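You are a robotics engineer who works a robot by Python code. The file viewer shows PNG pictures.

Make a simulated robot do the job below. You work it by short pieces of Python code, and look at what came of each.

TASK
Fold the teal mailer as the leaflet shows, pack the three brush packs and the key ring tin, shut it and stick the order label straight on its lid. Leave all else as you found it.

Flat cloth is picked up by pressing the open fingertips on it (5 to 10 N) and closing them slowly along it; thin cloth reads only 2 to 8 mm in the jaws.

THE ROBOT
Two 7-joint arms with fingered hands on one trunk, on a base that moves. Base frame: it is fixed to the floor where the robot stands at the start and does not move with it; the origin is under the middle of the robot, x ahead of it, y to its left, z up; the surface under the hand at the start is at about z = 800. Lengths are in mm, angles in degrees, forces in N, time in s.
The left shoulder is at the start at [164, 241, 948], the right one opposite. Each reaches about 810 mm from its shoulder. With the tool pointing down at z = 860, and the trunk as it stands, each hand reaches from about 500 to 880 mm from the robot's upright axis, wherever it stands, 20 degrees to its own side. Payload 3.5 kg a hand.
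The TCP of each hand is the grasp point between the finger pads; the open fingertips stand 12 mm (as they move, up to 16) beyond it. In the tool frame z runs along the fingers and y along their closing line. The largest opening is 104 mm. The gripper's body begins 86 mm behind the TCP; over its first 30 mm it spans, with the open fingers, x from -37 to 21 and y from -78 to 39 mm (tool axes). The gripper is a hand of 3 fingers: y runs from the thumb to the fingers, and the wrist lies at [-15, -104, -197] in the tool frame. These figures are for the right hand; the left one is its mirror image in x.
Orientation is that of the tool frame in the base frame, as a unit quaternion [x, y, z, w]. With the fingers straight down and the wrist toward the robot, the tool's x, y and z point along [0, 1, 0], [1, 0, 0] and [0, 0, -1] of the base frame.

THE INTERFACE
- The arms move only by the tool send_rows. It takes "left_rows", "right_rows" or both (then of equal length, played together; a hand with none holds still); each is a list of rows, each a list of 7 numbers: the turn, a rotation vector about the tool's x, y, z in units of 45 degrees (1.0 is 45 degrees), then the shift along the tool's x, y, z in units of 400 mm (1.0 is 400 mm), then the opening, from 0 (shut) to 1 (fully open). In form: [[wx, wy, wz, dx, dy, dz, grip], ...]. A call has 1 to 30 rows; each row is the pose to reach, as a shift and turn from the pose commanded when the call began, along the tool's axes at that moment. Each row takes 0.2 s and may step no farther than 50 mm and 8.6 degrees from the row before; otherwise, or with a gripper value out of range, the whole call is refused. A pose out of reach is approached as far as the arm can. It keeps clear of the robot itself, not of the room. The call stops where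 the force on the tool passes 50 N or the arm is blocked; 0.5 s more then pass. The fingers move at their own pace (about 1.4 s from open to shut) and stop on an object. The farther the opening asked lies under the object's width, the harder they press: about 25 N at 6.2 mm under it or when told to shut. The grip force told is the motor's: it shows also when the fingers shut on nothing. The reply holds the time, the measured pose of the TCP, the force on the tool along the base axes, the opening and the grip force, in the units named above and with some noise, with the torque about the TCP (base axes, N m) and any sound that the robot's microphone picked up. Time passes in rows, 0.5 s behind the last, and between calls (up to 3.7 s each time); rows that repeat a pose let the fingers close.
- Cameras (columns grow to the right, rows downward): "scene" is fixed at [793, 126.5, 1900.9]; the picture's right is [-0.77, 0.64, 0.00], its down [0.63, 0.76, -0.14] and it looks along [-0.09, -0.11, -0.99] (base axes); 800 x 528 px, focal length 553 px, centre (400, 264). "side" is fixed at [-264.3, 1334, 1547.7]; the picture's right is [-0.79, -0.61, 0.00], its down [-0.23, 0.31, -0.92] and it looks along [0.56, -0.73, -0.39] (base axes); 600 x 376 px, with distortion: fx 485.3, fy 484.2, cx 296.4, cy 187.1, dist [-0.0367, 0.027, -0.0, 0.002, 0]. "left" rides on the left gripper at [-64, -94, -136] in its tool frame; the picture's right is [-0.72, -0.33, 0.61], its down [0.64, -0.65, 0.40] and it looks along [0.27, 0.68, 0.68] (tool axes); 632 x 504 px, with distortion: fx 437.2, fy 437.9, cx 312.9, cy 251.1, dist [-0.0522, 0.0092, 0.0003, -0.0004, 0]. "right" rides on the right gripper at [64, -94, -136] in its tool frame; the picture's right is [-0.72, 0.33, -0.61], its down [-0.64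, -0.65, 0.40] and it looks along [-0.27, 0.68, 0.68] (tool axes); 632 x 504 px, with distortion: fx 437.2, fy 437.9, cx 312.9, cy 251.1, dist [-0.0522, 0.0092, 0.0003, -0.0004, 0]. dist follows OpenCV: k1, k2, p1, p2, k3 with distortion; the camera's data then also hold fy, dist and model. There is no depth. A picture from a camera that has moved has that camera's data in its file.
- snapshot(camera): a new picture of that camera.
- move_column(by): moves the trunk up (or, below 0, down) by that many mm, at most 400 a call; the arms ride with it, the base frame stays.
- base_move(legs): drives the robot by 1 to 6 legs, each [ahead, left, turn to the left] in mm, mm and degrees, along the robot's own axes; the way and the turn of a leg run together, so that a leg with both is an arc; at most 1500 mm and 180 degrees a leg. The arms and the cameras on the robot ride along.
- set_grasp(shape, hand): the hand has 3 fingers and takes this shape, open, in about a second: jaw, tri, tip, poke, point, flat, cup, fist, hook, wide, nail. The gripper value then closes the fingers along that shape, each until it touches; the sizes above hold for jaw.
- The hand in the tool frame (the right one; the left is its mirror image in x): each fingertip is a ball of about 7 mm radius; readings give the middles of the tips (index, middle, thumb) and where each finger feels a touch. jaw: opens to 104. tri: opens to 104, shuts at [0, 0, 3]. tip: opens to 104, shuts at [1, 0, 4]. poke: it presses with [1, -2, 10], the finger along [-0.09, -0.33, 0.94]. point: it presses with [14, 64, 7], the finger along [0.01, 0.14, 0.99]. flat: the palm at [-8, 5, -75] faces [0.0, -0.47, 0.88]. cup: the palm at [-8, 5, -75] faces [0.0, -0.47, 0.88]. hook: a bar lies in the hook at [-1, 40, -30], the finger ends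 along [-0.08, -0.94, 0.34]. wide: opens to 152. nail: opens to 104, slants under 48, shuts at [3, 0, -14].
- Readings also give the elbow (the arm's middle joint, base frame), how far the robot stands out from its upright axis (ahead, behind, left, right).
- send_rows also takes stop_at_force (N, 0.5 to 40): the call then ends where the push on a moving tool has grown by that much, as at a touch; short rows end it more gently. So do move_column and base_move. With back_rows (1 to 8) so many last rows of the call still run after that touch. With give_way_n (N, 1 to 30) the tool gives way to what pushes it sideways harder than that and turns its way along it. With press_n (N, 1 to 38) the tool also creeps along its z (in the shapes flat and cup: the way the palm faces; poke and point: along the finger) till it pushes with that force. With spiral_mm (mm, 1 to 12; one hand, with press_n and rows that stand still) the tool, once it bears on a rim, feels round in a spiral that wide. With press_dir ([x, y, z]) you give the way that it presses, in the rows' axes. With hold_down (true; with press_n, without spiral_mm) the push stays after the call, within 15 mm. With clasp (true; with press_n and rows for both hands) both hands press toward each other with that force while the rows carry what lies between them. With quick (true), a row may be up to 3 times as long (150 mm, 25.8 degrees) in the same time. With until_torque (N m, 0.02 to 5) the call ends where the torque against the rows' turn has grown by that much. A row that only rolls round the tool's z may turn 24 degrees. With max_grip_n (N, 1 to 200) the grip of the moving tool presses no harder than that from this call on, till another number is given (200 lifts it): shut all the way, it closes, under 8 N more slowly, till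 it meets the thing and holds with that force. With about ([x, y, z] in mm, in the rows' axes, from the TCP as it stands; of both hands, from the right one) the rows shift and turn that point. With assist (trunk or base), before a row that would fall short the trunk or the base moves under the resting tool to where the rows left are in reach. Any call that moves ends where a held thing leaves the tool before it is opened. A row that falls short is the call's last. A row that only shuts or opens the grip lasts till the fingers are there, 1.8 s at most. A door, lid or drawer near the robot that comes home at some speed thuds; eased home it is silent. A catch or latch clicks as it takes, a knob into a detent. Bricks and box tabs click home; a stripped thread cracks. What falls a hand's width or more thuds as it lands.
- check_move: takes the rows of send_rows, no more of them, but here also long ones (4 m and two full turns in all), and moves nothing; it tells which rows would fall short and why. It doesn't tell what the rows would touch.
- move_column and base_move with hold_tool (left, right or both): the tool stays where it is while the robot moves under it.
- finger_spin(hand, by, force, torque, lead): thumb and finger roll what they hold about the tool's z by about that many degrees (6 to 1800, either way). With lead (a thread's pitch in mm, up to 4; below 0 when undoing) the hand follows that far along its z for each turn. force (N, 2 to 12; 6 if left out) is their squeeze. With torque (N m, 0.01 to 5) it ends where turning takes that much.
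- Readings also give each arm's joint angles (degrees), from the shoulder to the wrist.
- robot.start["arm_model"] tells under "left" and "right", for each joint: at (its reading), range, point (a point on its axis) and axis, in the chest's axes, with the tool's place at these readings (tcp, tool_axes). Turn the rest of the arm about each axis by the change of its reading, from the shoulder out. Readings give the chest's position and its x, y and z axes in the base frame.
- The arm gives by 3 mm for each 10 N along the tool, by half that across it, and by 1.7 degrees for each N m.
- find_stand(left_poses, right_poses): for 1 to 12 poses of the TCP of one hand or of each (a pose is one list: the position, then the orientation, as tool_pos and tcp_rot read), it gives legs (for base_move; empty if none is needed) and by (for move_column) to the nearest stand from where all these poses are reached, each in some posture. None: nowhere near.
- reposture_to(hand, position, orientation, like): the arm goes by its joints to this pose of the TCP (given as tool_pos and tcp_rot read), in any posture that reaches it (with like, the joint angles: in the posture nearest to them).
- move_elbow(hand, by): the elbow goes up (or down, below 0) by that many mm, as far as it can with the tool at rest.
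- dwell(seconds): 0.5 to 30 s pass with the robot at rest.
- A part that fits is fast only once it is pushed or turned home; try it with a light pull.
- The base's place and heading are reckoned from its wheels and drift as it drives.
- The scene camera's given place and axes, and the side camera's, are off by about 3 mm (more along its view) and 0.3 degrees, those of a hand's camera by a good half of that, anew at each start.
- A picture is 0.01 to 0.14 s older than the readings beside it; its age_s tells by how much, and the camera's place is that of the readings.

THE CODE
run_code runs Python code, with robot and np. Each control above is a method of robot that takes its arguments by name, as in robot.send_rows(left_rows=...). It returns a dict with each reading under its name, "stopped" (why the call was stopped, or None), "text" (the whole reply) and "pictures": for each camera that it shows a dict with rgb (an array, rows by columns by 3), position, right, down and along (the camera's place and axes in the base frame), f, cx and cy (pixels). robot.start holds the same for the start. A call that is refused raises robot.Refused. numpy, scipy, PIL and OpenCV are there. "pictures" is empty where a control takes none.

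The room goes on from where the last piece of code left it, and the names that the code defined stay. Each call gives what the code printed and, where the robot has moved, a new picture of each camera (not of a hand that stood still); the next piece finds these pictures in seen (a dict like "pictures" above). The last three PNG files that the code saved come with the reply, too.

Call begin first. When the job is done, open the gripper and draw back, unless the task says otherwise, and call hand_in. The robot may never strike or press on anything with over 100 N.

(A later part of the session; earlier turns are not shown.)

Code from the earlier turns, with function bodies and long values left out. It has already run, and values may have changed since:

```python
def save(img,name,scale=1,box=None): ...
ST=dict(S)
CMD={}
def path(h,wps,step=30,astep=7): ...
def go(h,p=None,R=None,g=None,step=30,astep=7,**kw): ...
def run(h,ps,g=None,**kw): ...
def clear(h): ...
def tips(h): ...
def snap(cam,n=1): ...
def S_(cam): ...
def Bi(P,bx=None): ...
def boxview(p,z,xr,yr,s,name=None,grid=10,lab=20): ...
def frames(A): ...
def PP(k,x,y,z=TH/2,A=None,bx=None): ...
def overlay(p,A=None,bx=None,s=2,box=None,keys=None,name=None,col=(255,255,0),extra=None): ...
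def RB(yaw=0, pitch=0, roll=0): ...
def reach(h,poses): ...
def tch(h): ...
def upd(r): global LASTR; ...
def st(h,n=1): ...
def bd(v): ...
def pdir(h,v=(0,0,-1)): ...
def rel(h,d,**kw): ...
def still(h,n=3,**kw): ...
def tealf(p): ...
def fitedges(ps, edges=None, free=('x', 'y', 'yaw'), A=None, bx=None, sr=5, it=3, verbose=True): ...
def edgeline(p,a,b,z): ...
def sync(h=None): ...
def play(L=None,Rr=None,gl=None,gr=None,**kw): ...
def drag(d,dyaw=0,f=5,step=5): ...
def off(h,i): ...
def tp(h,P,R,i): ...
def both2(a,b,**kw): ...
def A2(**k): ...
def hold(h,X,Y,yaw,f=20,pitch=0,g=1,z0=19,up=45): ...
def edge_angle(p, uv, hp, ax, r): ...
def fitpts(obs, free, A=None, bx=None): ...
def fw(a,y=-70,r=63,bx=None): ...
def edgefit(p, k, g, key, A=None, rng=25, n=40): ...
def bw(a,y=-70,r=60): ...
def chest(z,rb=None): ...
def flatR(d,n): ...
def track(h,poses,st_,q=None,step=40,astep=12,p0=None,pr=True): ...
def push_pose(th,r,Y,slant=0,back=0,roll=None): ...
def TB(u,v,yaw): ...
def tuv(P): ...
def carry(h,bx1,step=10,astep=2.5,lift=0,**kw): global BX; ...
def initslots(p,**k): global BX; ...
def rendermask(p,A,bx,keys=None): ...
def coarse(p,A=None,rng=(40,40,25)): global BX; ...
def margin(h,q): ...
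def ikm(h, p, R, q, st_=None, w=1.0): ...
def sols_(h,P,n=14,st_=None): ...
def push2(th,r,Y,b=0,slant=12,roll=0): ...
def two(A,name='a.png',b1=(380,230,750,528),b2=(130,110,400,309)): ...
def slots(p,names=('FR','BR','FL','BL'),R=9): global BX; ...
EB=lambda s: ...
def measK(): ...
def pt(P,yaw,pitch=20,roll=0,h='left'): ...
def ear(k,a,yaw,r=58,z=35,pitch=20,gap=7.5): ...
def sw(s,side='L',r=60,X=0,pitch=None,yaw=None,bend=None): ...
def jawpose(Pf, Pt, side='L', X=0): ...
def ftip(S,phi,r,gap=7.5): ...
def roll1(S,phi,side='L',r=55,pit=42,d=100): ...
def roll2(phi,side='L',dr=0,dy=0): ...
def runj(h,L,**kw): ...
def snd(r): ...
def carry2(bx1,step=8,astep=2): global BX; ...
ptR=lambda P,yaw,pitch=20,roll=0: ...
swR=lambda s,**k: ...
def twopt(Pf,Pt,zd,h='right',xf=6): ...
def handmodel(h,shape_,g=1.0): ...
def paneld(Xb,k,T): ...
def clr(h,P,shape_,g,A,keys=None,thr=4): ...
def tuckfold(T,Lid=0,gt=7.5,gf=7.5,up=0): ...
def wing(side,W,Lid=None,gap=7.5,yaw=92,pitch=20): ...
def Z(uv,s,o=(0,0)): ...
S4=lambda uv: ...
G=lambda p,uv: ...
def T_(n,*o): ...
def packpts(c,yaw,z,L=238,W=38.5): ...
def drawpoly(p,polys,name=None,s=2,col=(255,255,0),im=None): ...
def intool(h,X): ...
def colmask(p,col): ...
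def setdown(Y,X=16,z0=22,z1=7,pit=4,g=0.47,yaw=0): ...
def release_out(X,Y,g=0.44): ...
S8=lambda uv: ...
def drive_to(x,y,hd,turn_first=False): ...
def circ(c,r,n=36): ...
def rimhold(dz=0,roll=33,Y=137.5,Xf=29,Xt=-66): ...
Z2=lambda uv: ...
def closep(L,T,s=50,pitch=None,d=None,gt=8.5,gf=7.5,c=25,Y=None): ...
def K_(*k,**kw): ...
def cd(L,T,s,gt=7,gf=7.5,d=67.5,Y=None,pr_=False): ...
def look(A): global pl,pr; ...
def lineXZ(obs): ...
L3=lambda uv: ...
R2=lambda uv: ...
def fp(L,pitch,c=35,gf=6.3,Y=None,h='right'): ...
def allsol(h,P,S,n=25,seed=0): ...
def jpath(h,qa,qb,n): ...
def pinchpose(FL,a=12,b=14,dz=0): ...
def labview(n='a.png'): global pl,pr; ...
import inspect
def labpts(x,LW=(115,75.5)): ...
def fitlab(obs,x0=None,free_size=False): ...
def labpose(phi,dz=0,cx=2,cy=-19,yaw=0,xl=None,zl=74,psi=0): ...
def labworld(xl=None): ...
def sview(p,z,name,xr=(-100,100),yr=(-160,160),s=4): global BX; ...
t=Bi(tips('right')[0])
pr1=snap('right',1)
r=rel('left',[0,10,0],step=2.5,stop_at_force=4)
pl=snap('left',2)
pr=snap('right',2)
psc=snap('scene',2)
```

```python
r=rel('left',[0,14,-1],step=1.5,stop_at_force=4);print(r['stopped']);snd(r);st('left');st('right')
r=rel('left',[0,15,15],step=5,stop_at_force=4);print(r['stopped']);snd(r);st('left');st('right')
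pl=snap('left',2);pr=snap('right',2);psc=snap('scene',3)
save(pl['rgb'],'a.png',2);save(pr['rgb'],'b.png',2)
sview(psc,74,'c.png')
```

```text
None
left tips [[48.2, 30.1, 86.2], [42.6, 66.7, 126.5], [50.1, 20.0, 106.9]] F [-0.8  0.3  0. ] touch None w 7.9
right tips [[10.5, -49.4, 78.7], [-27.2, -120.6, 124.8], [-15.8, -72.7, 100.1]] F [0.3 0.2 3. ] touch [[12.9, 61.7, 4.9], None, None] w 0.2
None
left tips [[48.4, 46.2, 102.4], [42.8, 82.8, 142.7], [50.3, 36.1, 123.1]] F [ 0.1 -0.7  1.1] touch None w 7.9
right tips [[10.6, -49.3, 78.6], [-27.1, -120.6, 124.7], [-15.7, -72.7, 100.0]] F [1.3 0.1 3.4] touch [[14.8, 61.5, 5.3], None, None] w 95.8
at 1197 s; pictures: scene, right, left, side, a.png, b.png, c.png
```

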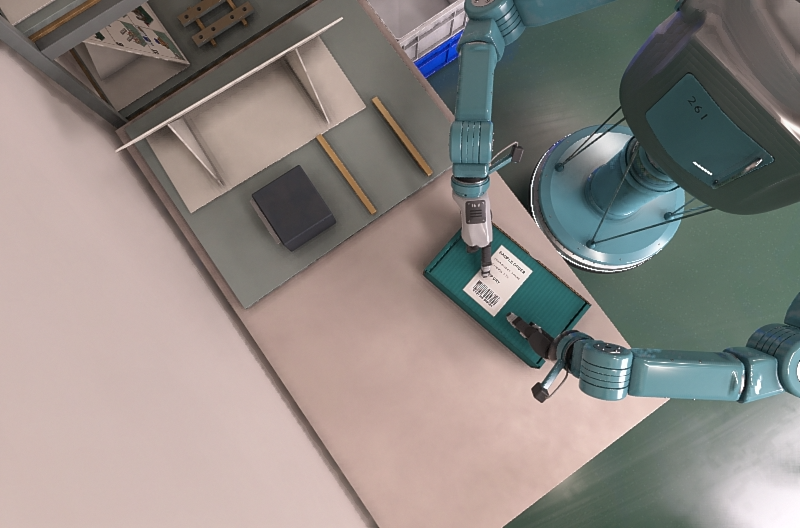

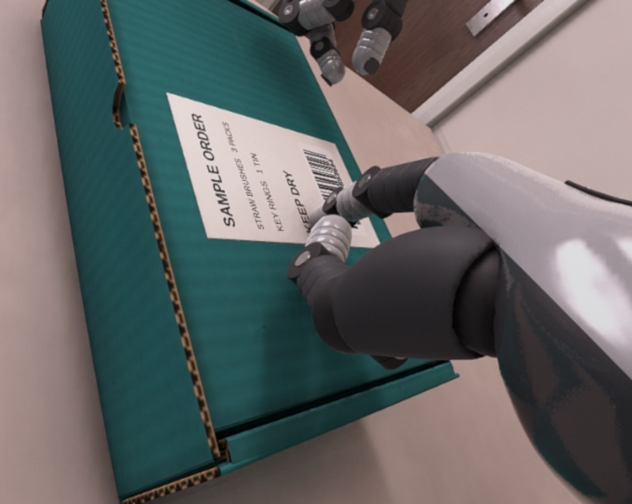

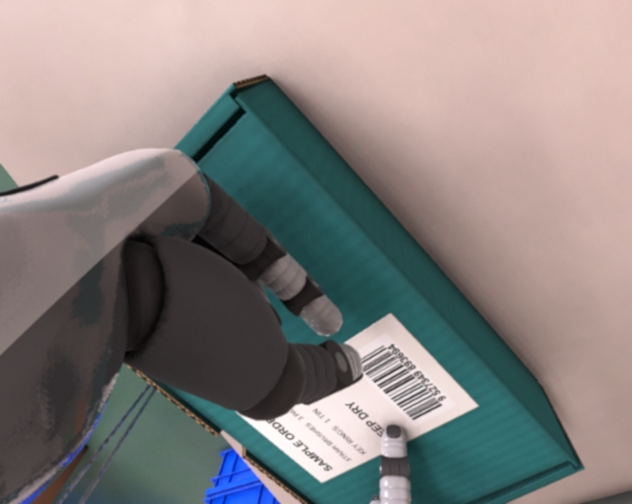

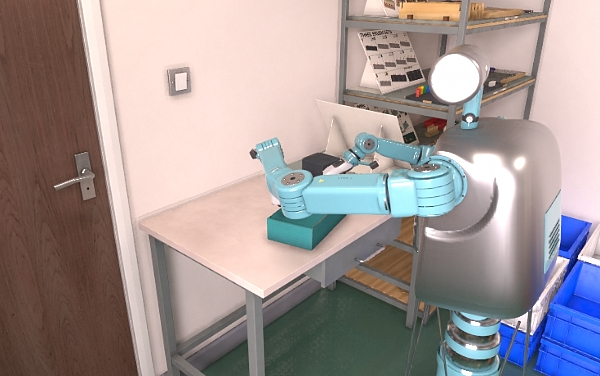

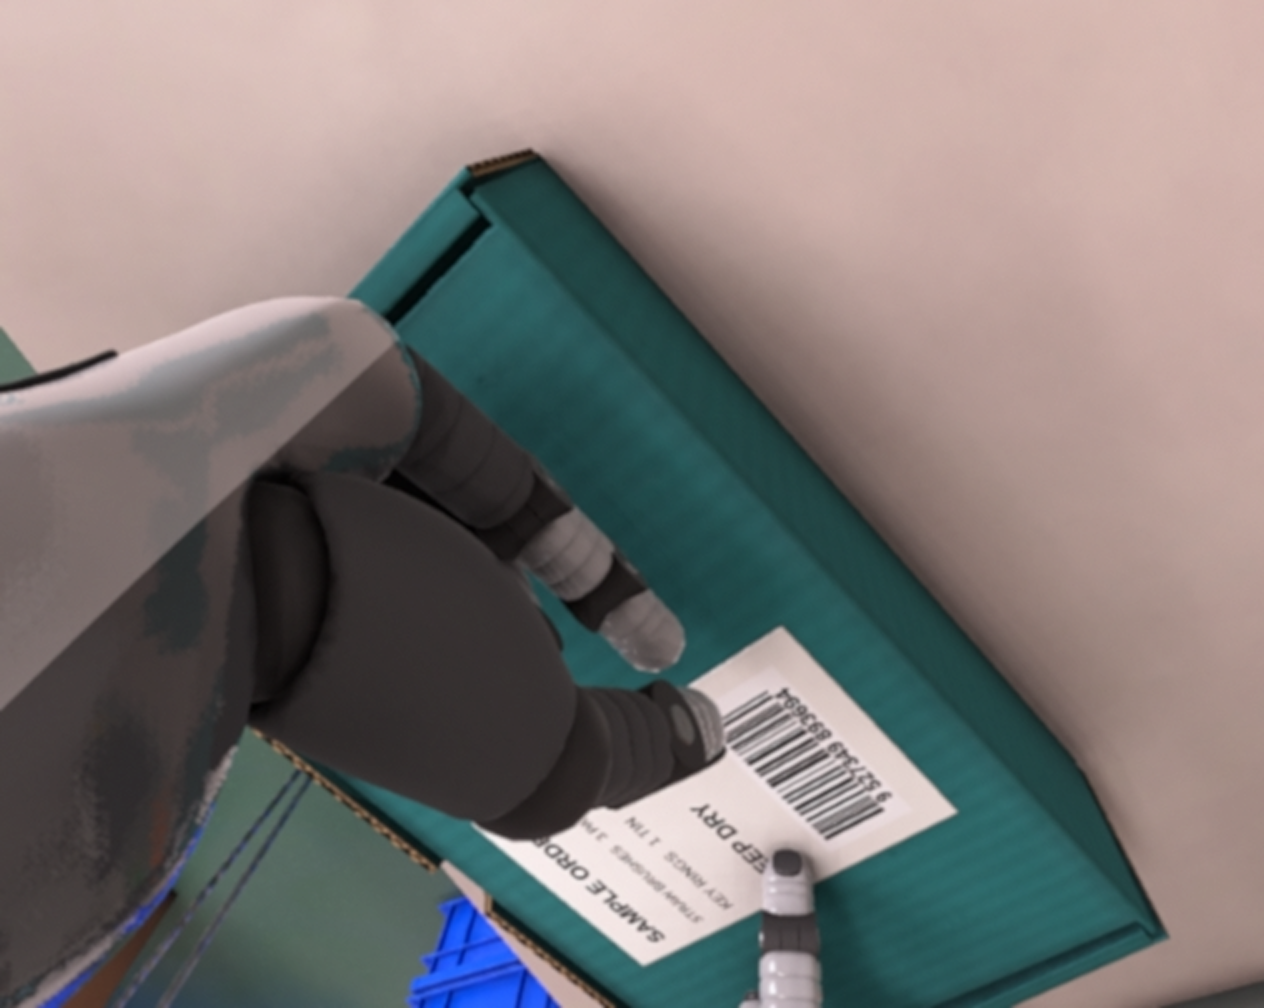

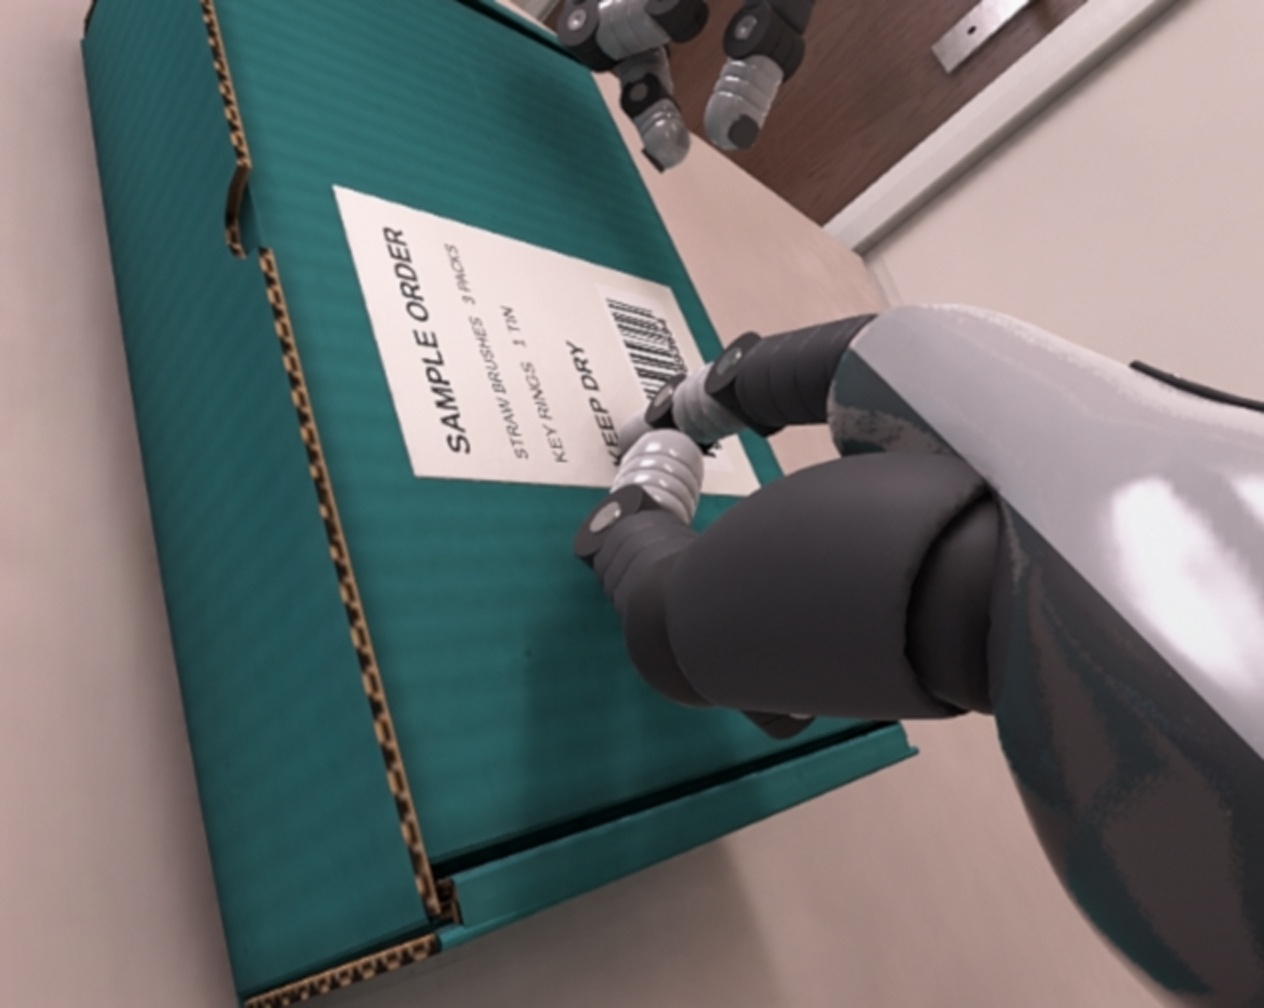

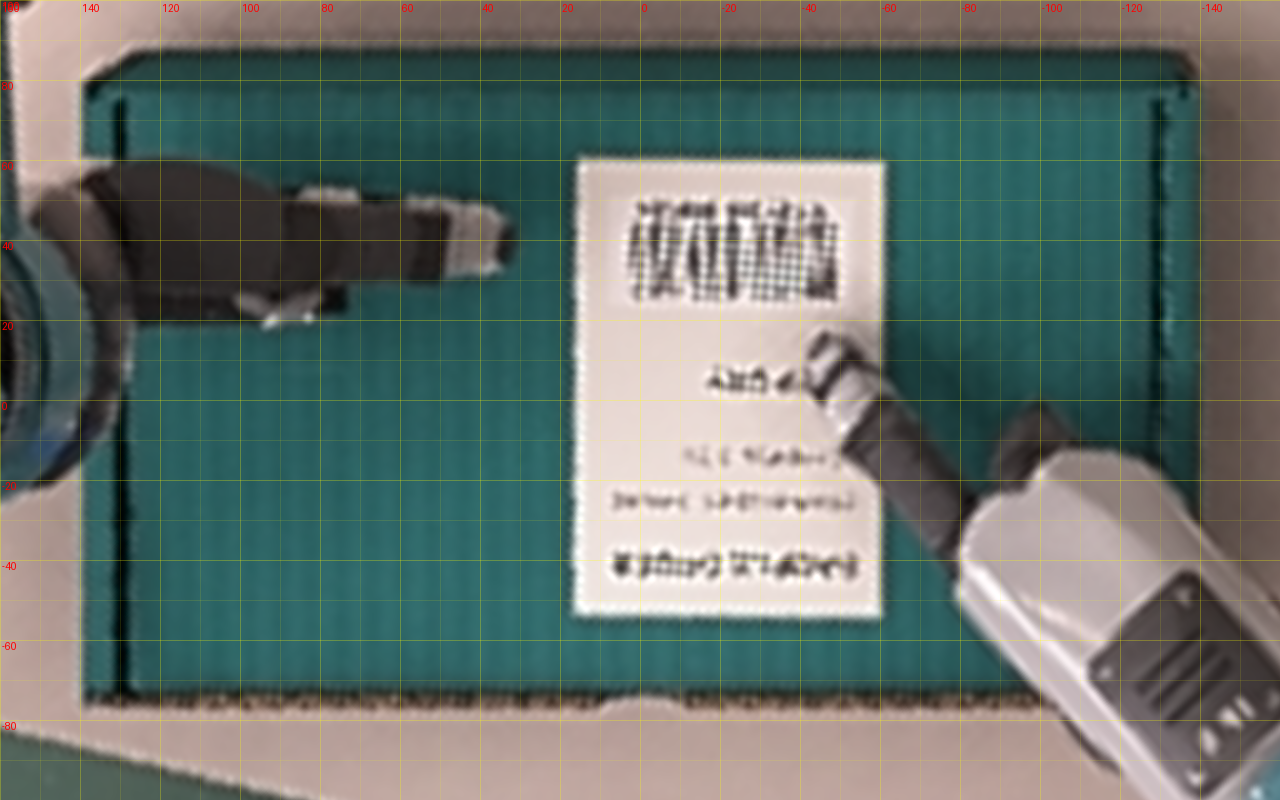

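```python
r=rel('left',[0,70,70],step=20);print(r['stopped'])
sync('right')
r=still('right',12,press_n=8,press_dir=pdir('right'));print(r['stopped']);snd(r);st('right')
def lift(h,z=92):
    sync(h);t=Bi(tips(h)[0]);r=rel(h,[0,0,z-t[2]],step=5);sync(h)
    t=Bi(tips(h)[0])
    if t[2]<z-4: r=rel(h,[0,0,z-t[2]],step=5);sync(h)
    return r
def dab(X,Y,f=8,n=10,h='right'):
    t=Bi(tips(h)[0]);rel(h,[X-t[0],Y-t[1],0],step=15)
    t=Bi(tips(h)[0]);rel(h,[X-t[0],Y-t[1],83-t[2]],step=4,stop_at_force=3)
    r=still(h,n,press_n=f,press_dir=pdir(h));snd(r);print(r['stopped'],np.round(Bi(tips(h)[0]),1),np.round(ST[h+'_wrist_force'],1),r.get(h+'_touch'))
    lift(h)
lift('right');st('right')
dab(3,-20,8,14)
st('right')
pl=snap('left',2);pr=snap('right',2);psc=snap('scene',3)
sview(psc,74,'c.png')
```

```text
None
None
right tips [[9.8, -49.2, 78.3], [-28.4, -120.6, 123.0], [-16.7, -72.6, 98.8]] F [-1.  -1.1  6.9] touch [[13.9, 62.9, 4.5], None, None] w 95.8
right tips [[11.9, -49.1, 93.3], [-27.1, -119.5, 139.8], [-15.7, -71.8, 114.8]] F [ 0.3 -0.4  0.1] touch None w 0.0
None [  4.5 -17.3  79. ] [-1.2 -1.3  8.2] [[13.7, 62.7, 4.2], None, None]
  off right 5.2 1.3
right tips [[2.9, -19.0, 93.2], [-35.9, -88.2, 140.0], [-24.5, -40.4, 115.1]] F [0.3 0.2 0.1] touch None w 95.7
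at 1210 s; pictures: scene, right, left, side, c.png
```

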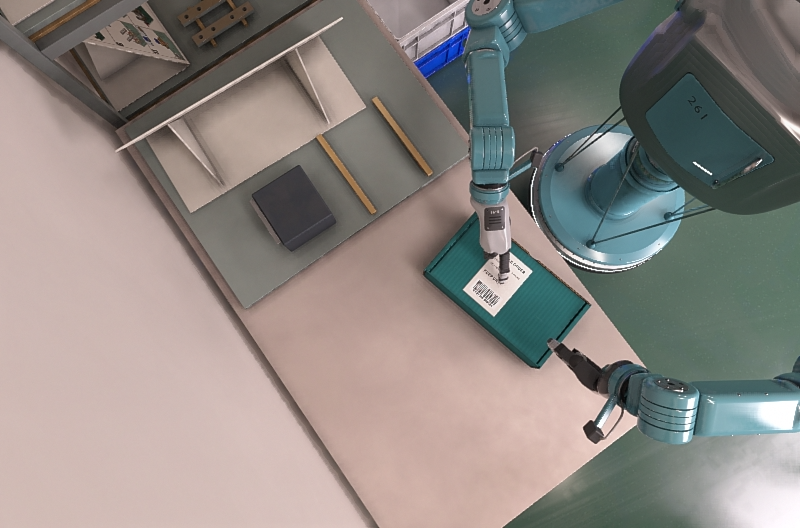

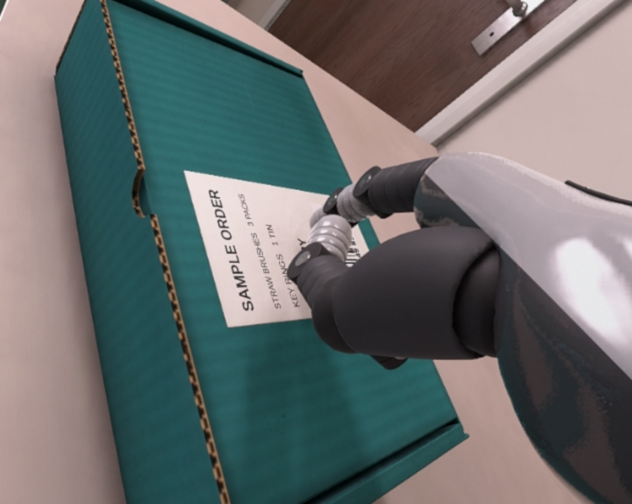

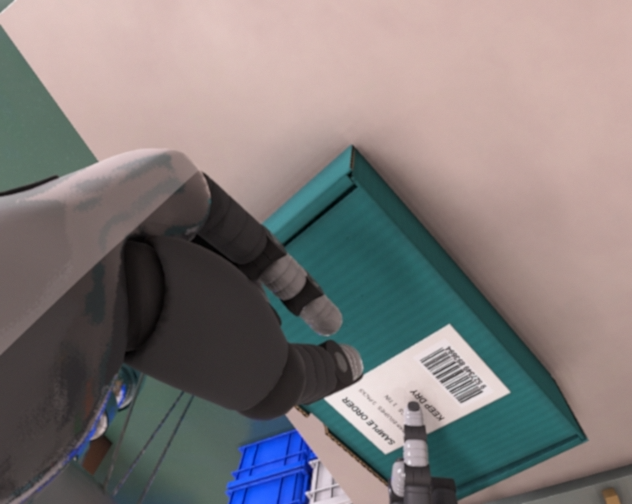

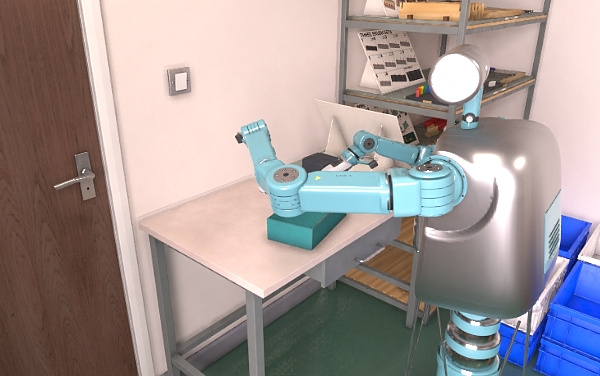

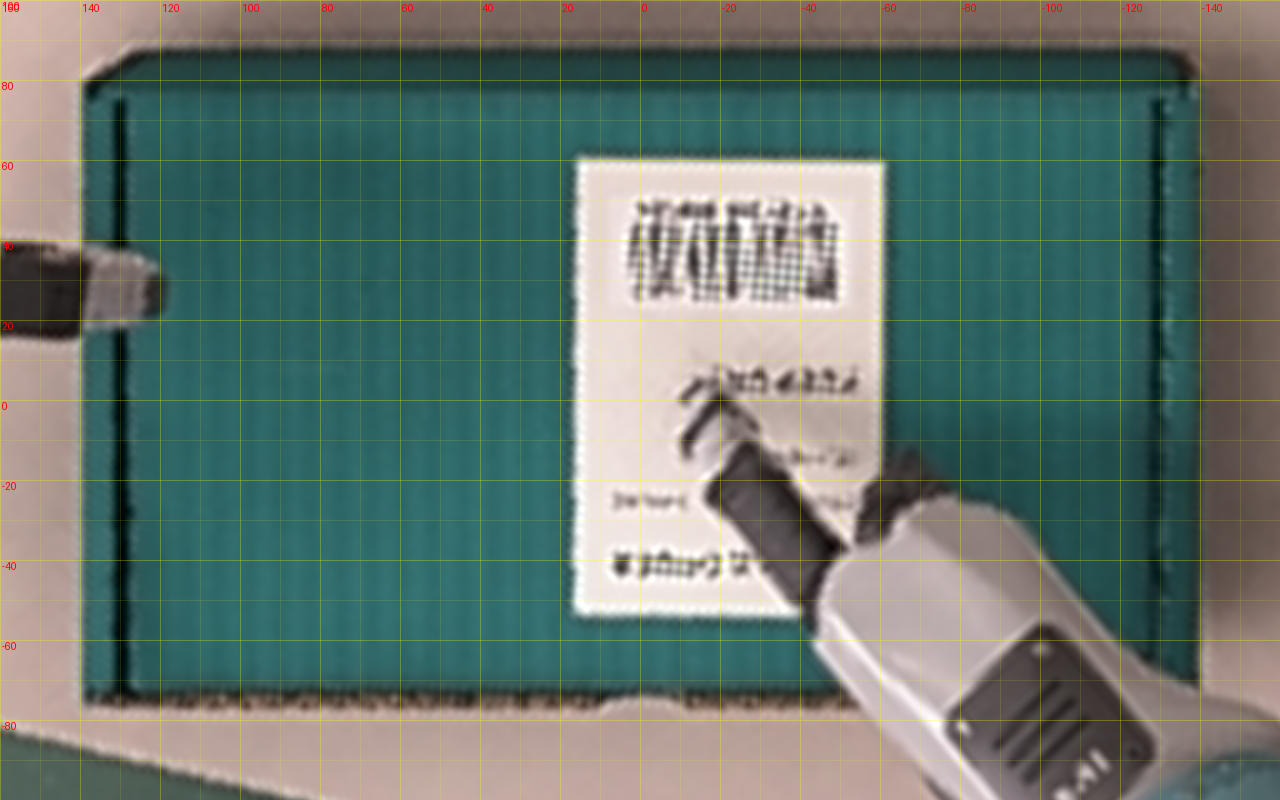

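```python
for X,Y in [(3,3),(46,3),(46,-21),(46,-48),(-40,-48),(-40,-21),(-40,3)]:
    dab(X,Y,8,10)
st('right');print(ST['right_joint angles'],ST['right_elbow'])
pl=snap('left',2);pr=snap('right',2);psc=snap('scene',3)
sview(psc,74,'c.png')
```

```text
None [ 3.6  5.  77.8] [-0.1 -2.9  7.4] [[14.7, 62.7, 3.4], None, None]
None [46.1  3.7 80.1] [-1.  -0.4  6.7] [[14.3, 62.7, 4.3], None, None]
None [ 47.2 -20.6  79.6] [-1.2 -1.7  7. ] [[13.7, 63.1, 3.1], None, None]
  off right 6.7 1.1
None [ 47.6 -46.1  79.2] [ 0.4 -1.7  7.4] [[13.8, 63.4, 4.0], None, None]
None [-39.1 -48.1  74.9] [-2.8 -2.   8.1] [[14.1, 64.1, 3.6], None, None]
None [-38.9 -22.4  77.6] [-0.5 -1.1  8.2] [[13.8, 63.1, 3.3], None, None]
None [-41.1   4.7  75.9] [-1.8 -1.9  7.7] [[12.4, 62.7, 4.5], None, None]
right tips [[-40.4, 3.0, 91.9], [-78.5, -66.7, 138.5], [-67.1, -19.0, 113.6]] F [-0.1 -0.8 -1. ] touch None w 95.8
[53.8, 35.7, -47.1, 113.2, 56.7, -67.1, 2.8] [274.5, -219.3, 972.4]
at 1254 s; pictures: scene, right, side, c.png
```

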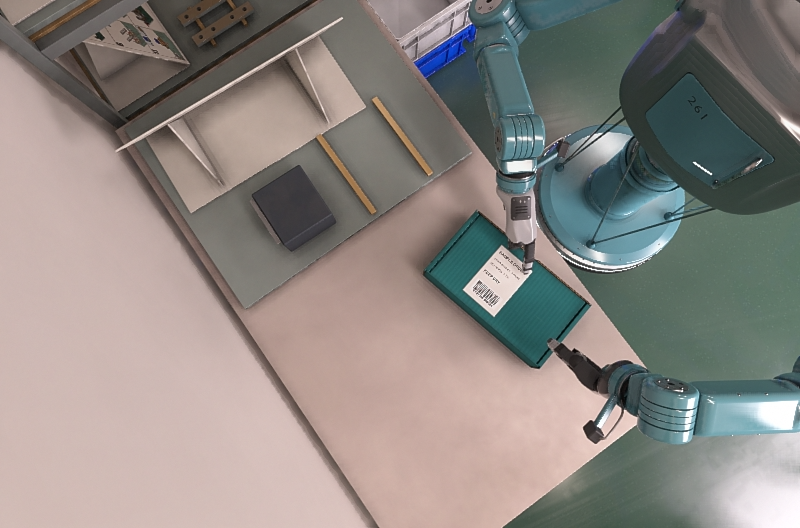

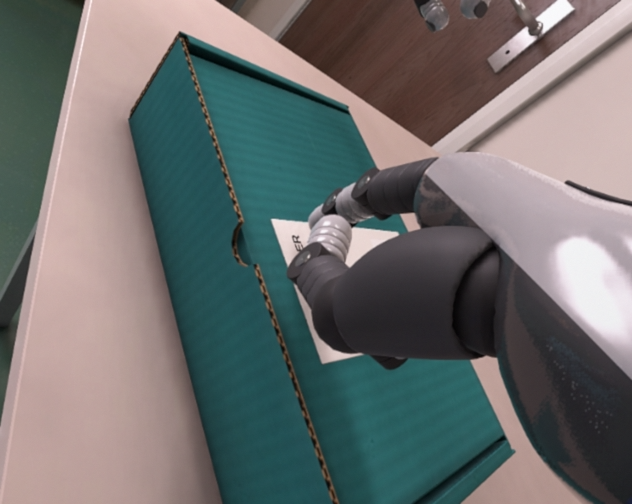

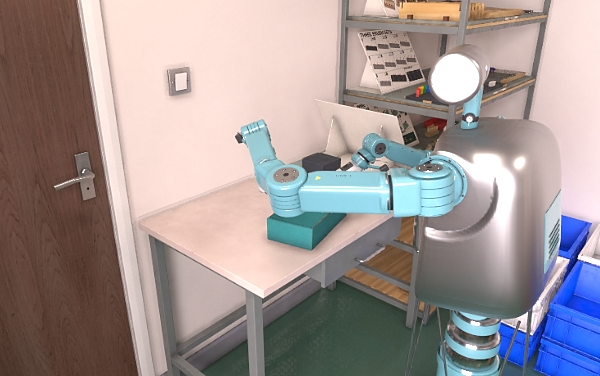

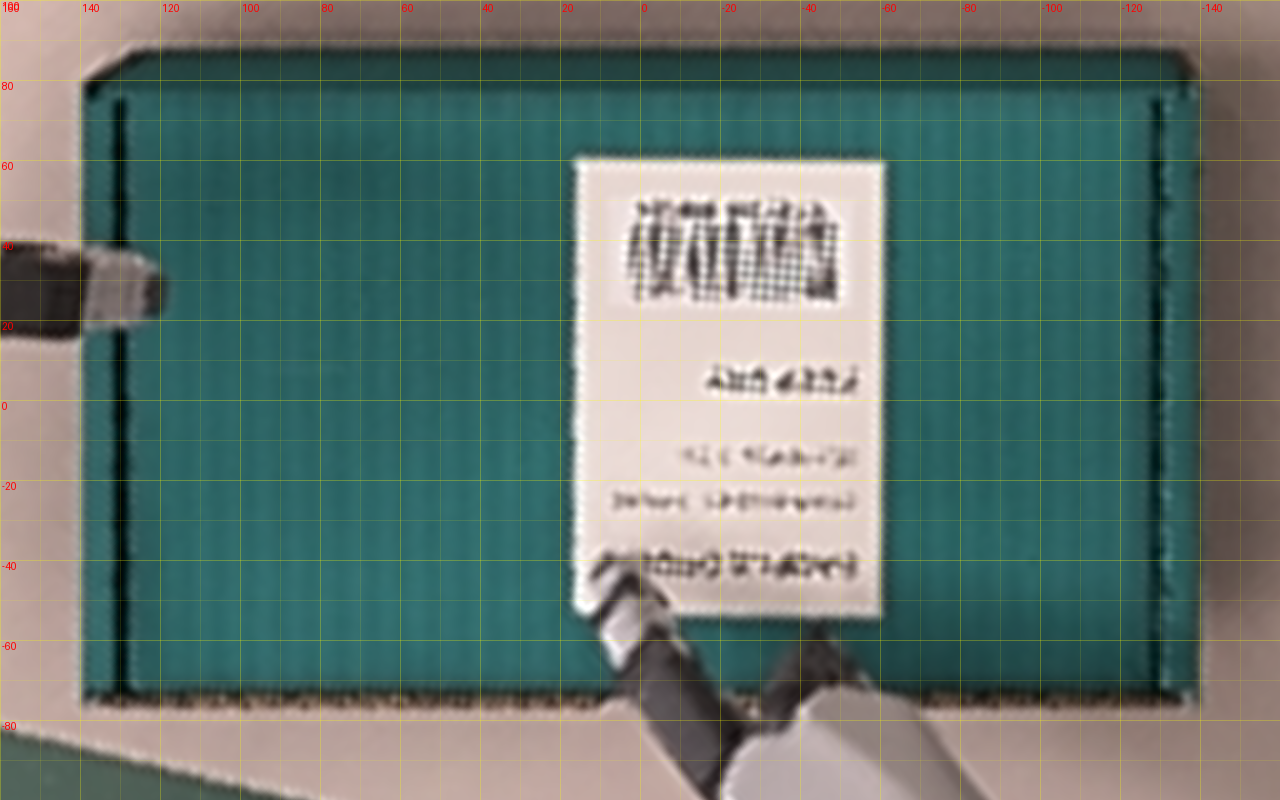

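```python
psA=snap('scene',4);plA=snap('left',3)
t=Bi(tips('right')[0]);rel('right',[3-t[0],-26-t[1],0],step=15)
t=Bi(tips('right')[0]);rel('right',[3-t[0],-26-t[1],81-t[2]],step=3,stop_at_force=2)
r=still('right',6,press_n=3,press_dir=pdir('right'));st('right')
p0,R0=CMD['right']
r=run('right',[(p0+bd([0,k*1.0,0]),R0) for k in range(1,10)],press_n=3,press_dir=pdir('right'),quiet=True);print(r['stopped']);snd(r);st('right')
lift('right',95)
psB=snap('scene',4);plB=snap('left',3)
sview(psB,74,'c.png')
boxview(plA,73,(-100,100),(-160,160),4,'a.png');boxview(plB,73,(-100,100),(-160,160),4,'b.png')
```

```text
right tips [[2.2, -24.3, 78.7], [-36.4, -94.9, 125.2], [-25.0, -47.0, 100.5]] F [-0.1 -0.3  1.3] touch [[13.0, 62.2, 5.5], None, None] w 95.8
None
right tips [[1.5, -14.3, 79.4], [-37.1, -86.2, 125.3], [-25.6, -38.3, 100.6]] F [-0.4 -1.8  2.9] touch [[13.6, 62.1, 5.1], None, None] w 0.0
at 1261 s; pictures: scene, right, side, c.png, a.png, b.png
```

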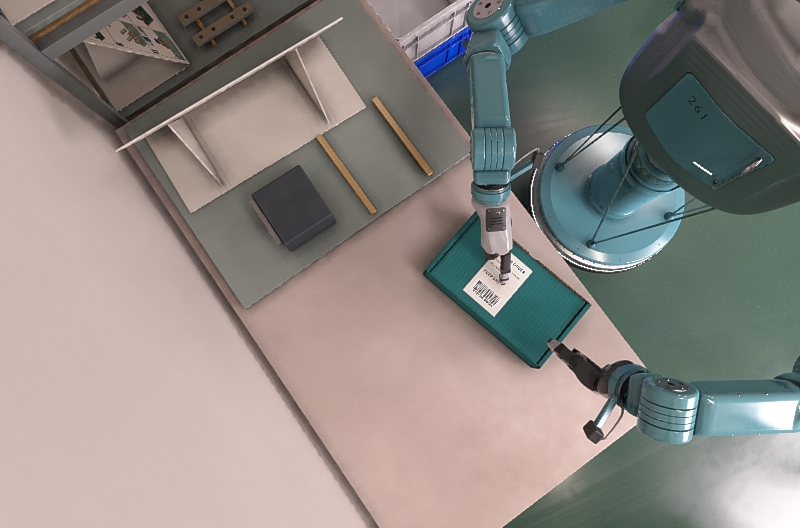

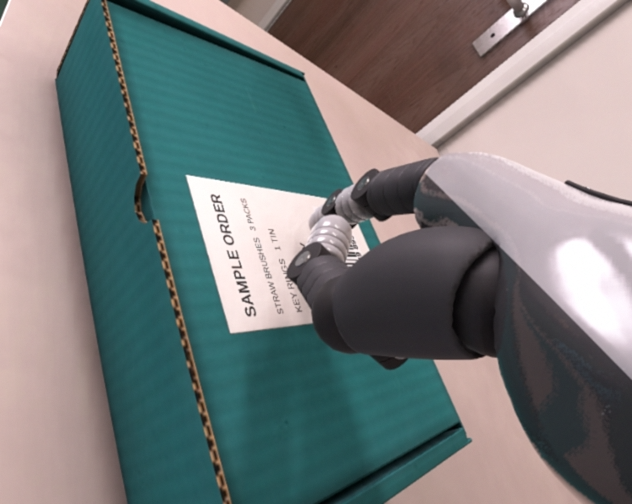

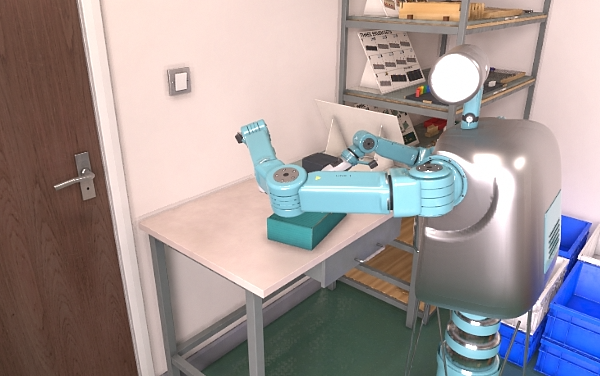

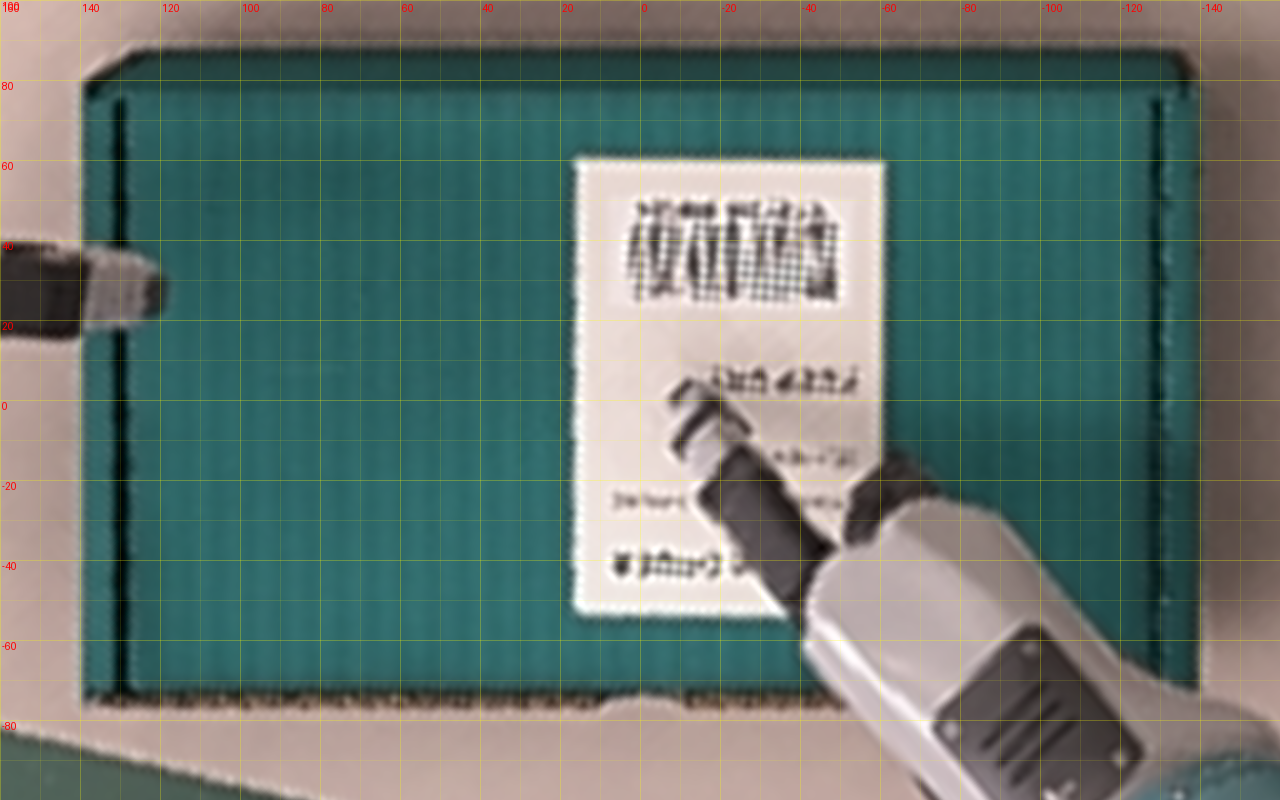

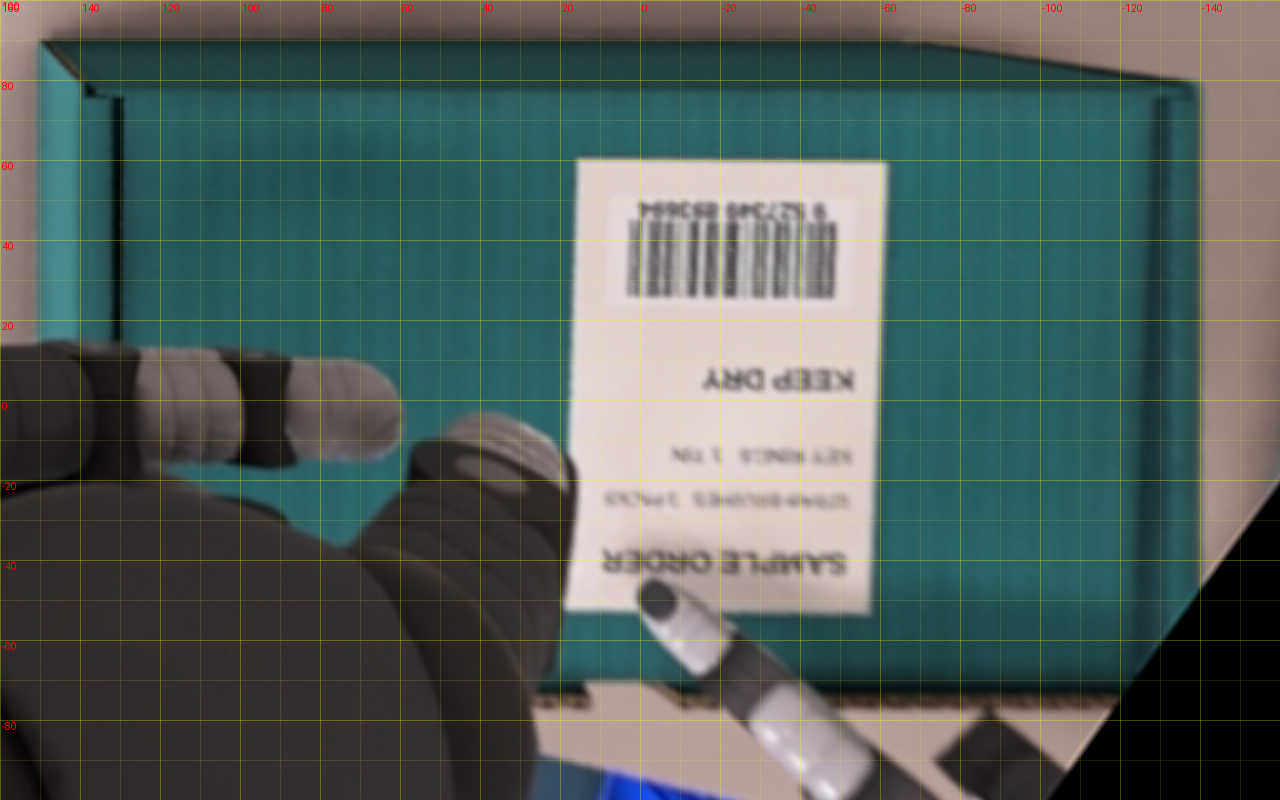

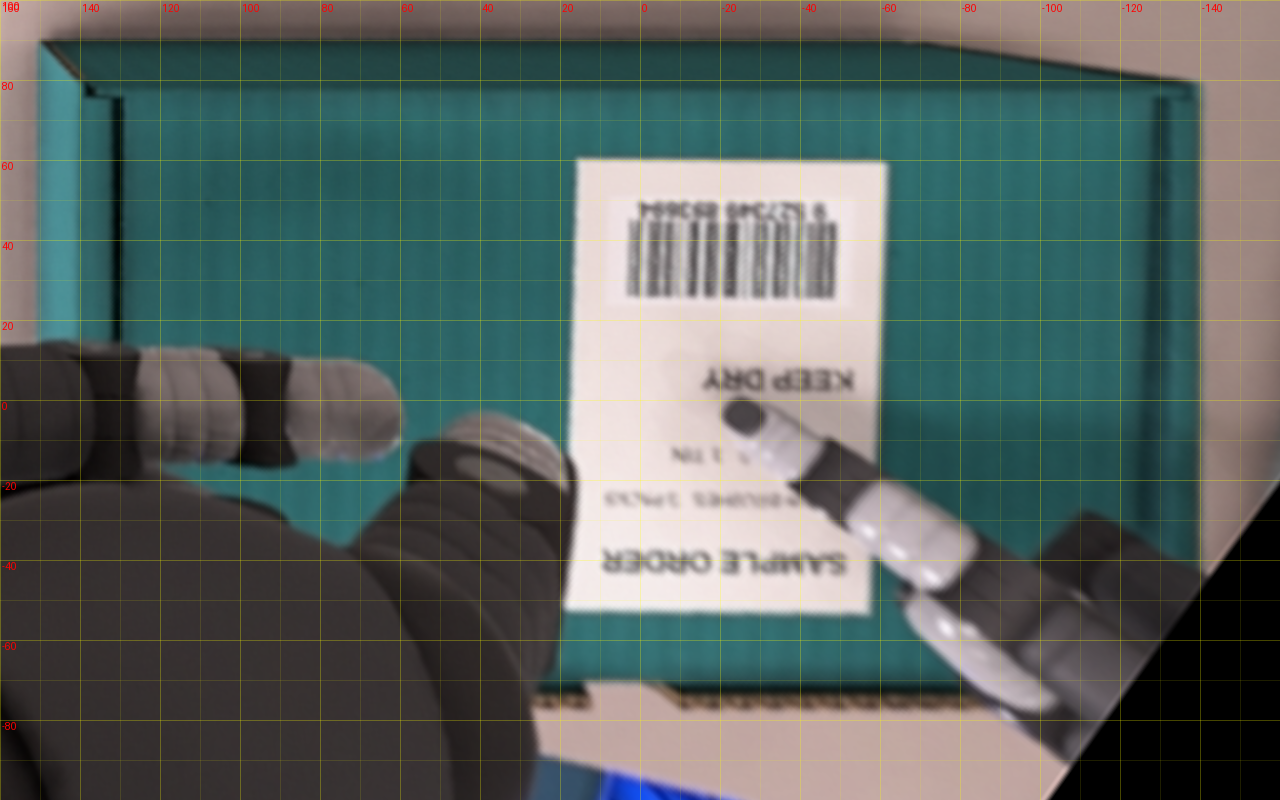

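```python
dab(8,-21,12,14)
r=rel('right',[0,0,60],step=20)
r=go('right',*pt((-40,-170,230),30,8,h='right'),quiet=True);print(r['stopped'])
r=rel('left',[-20,110,60],step=25);print(r['stopped'])
st('left');st('right');print(clear('left'),clear('right'))
psF=snap('scene',4);pl=snap('left',3);pr=snap('right',3)
s0=robot.start['pictures']['scene']['rgb']
save(np.vstack([s0,psF['rgb']]),'a.png',1.5)
sview(psF,73,'c.png')
save(pr['rgb'],'b.png',2)
```

```text
None [  9.7 -17.9  78. ] [-1.6 -4.2 13.1] [[14.0, 62.8, 3.8], None, None]
  off right 6.0 1.9
None
None
left tips [[27.1, 224.4, 233.0], [21.3, 261.1, 273.2], [28.9, 214.4, 253.7]] F [ 0.6 -0.6  0.5] touch None w 7.9
right tips [[-39.3, -172.9, 229.8], [-94.0, -230.2, 276.9], [-70.8, -187.0, 251.9]] F [ 0.2 -0.7 -0.3] touch None w 96.1
(173, 0) (155, 20)
at 1272 s; pictures: scene, right, left, side, a.png, c.png, b.png
```

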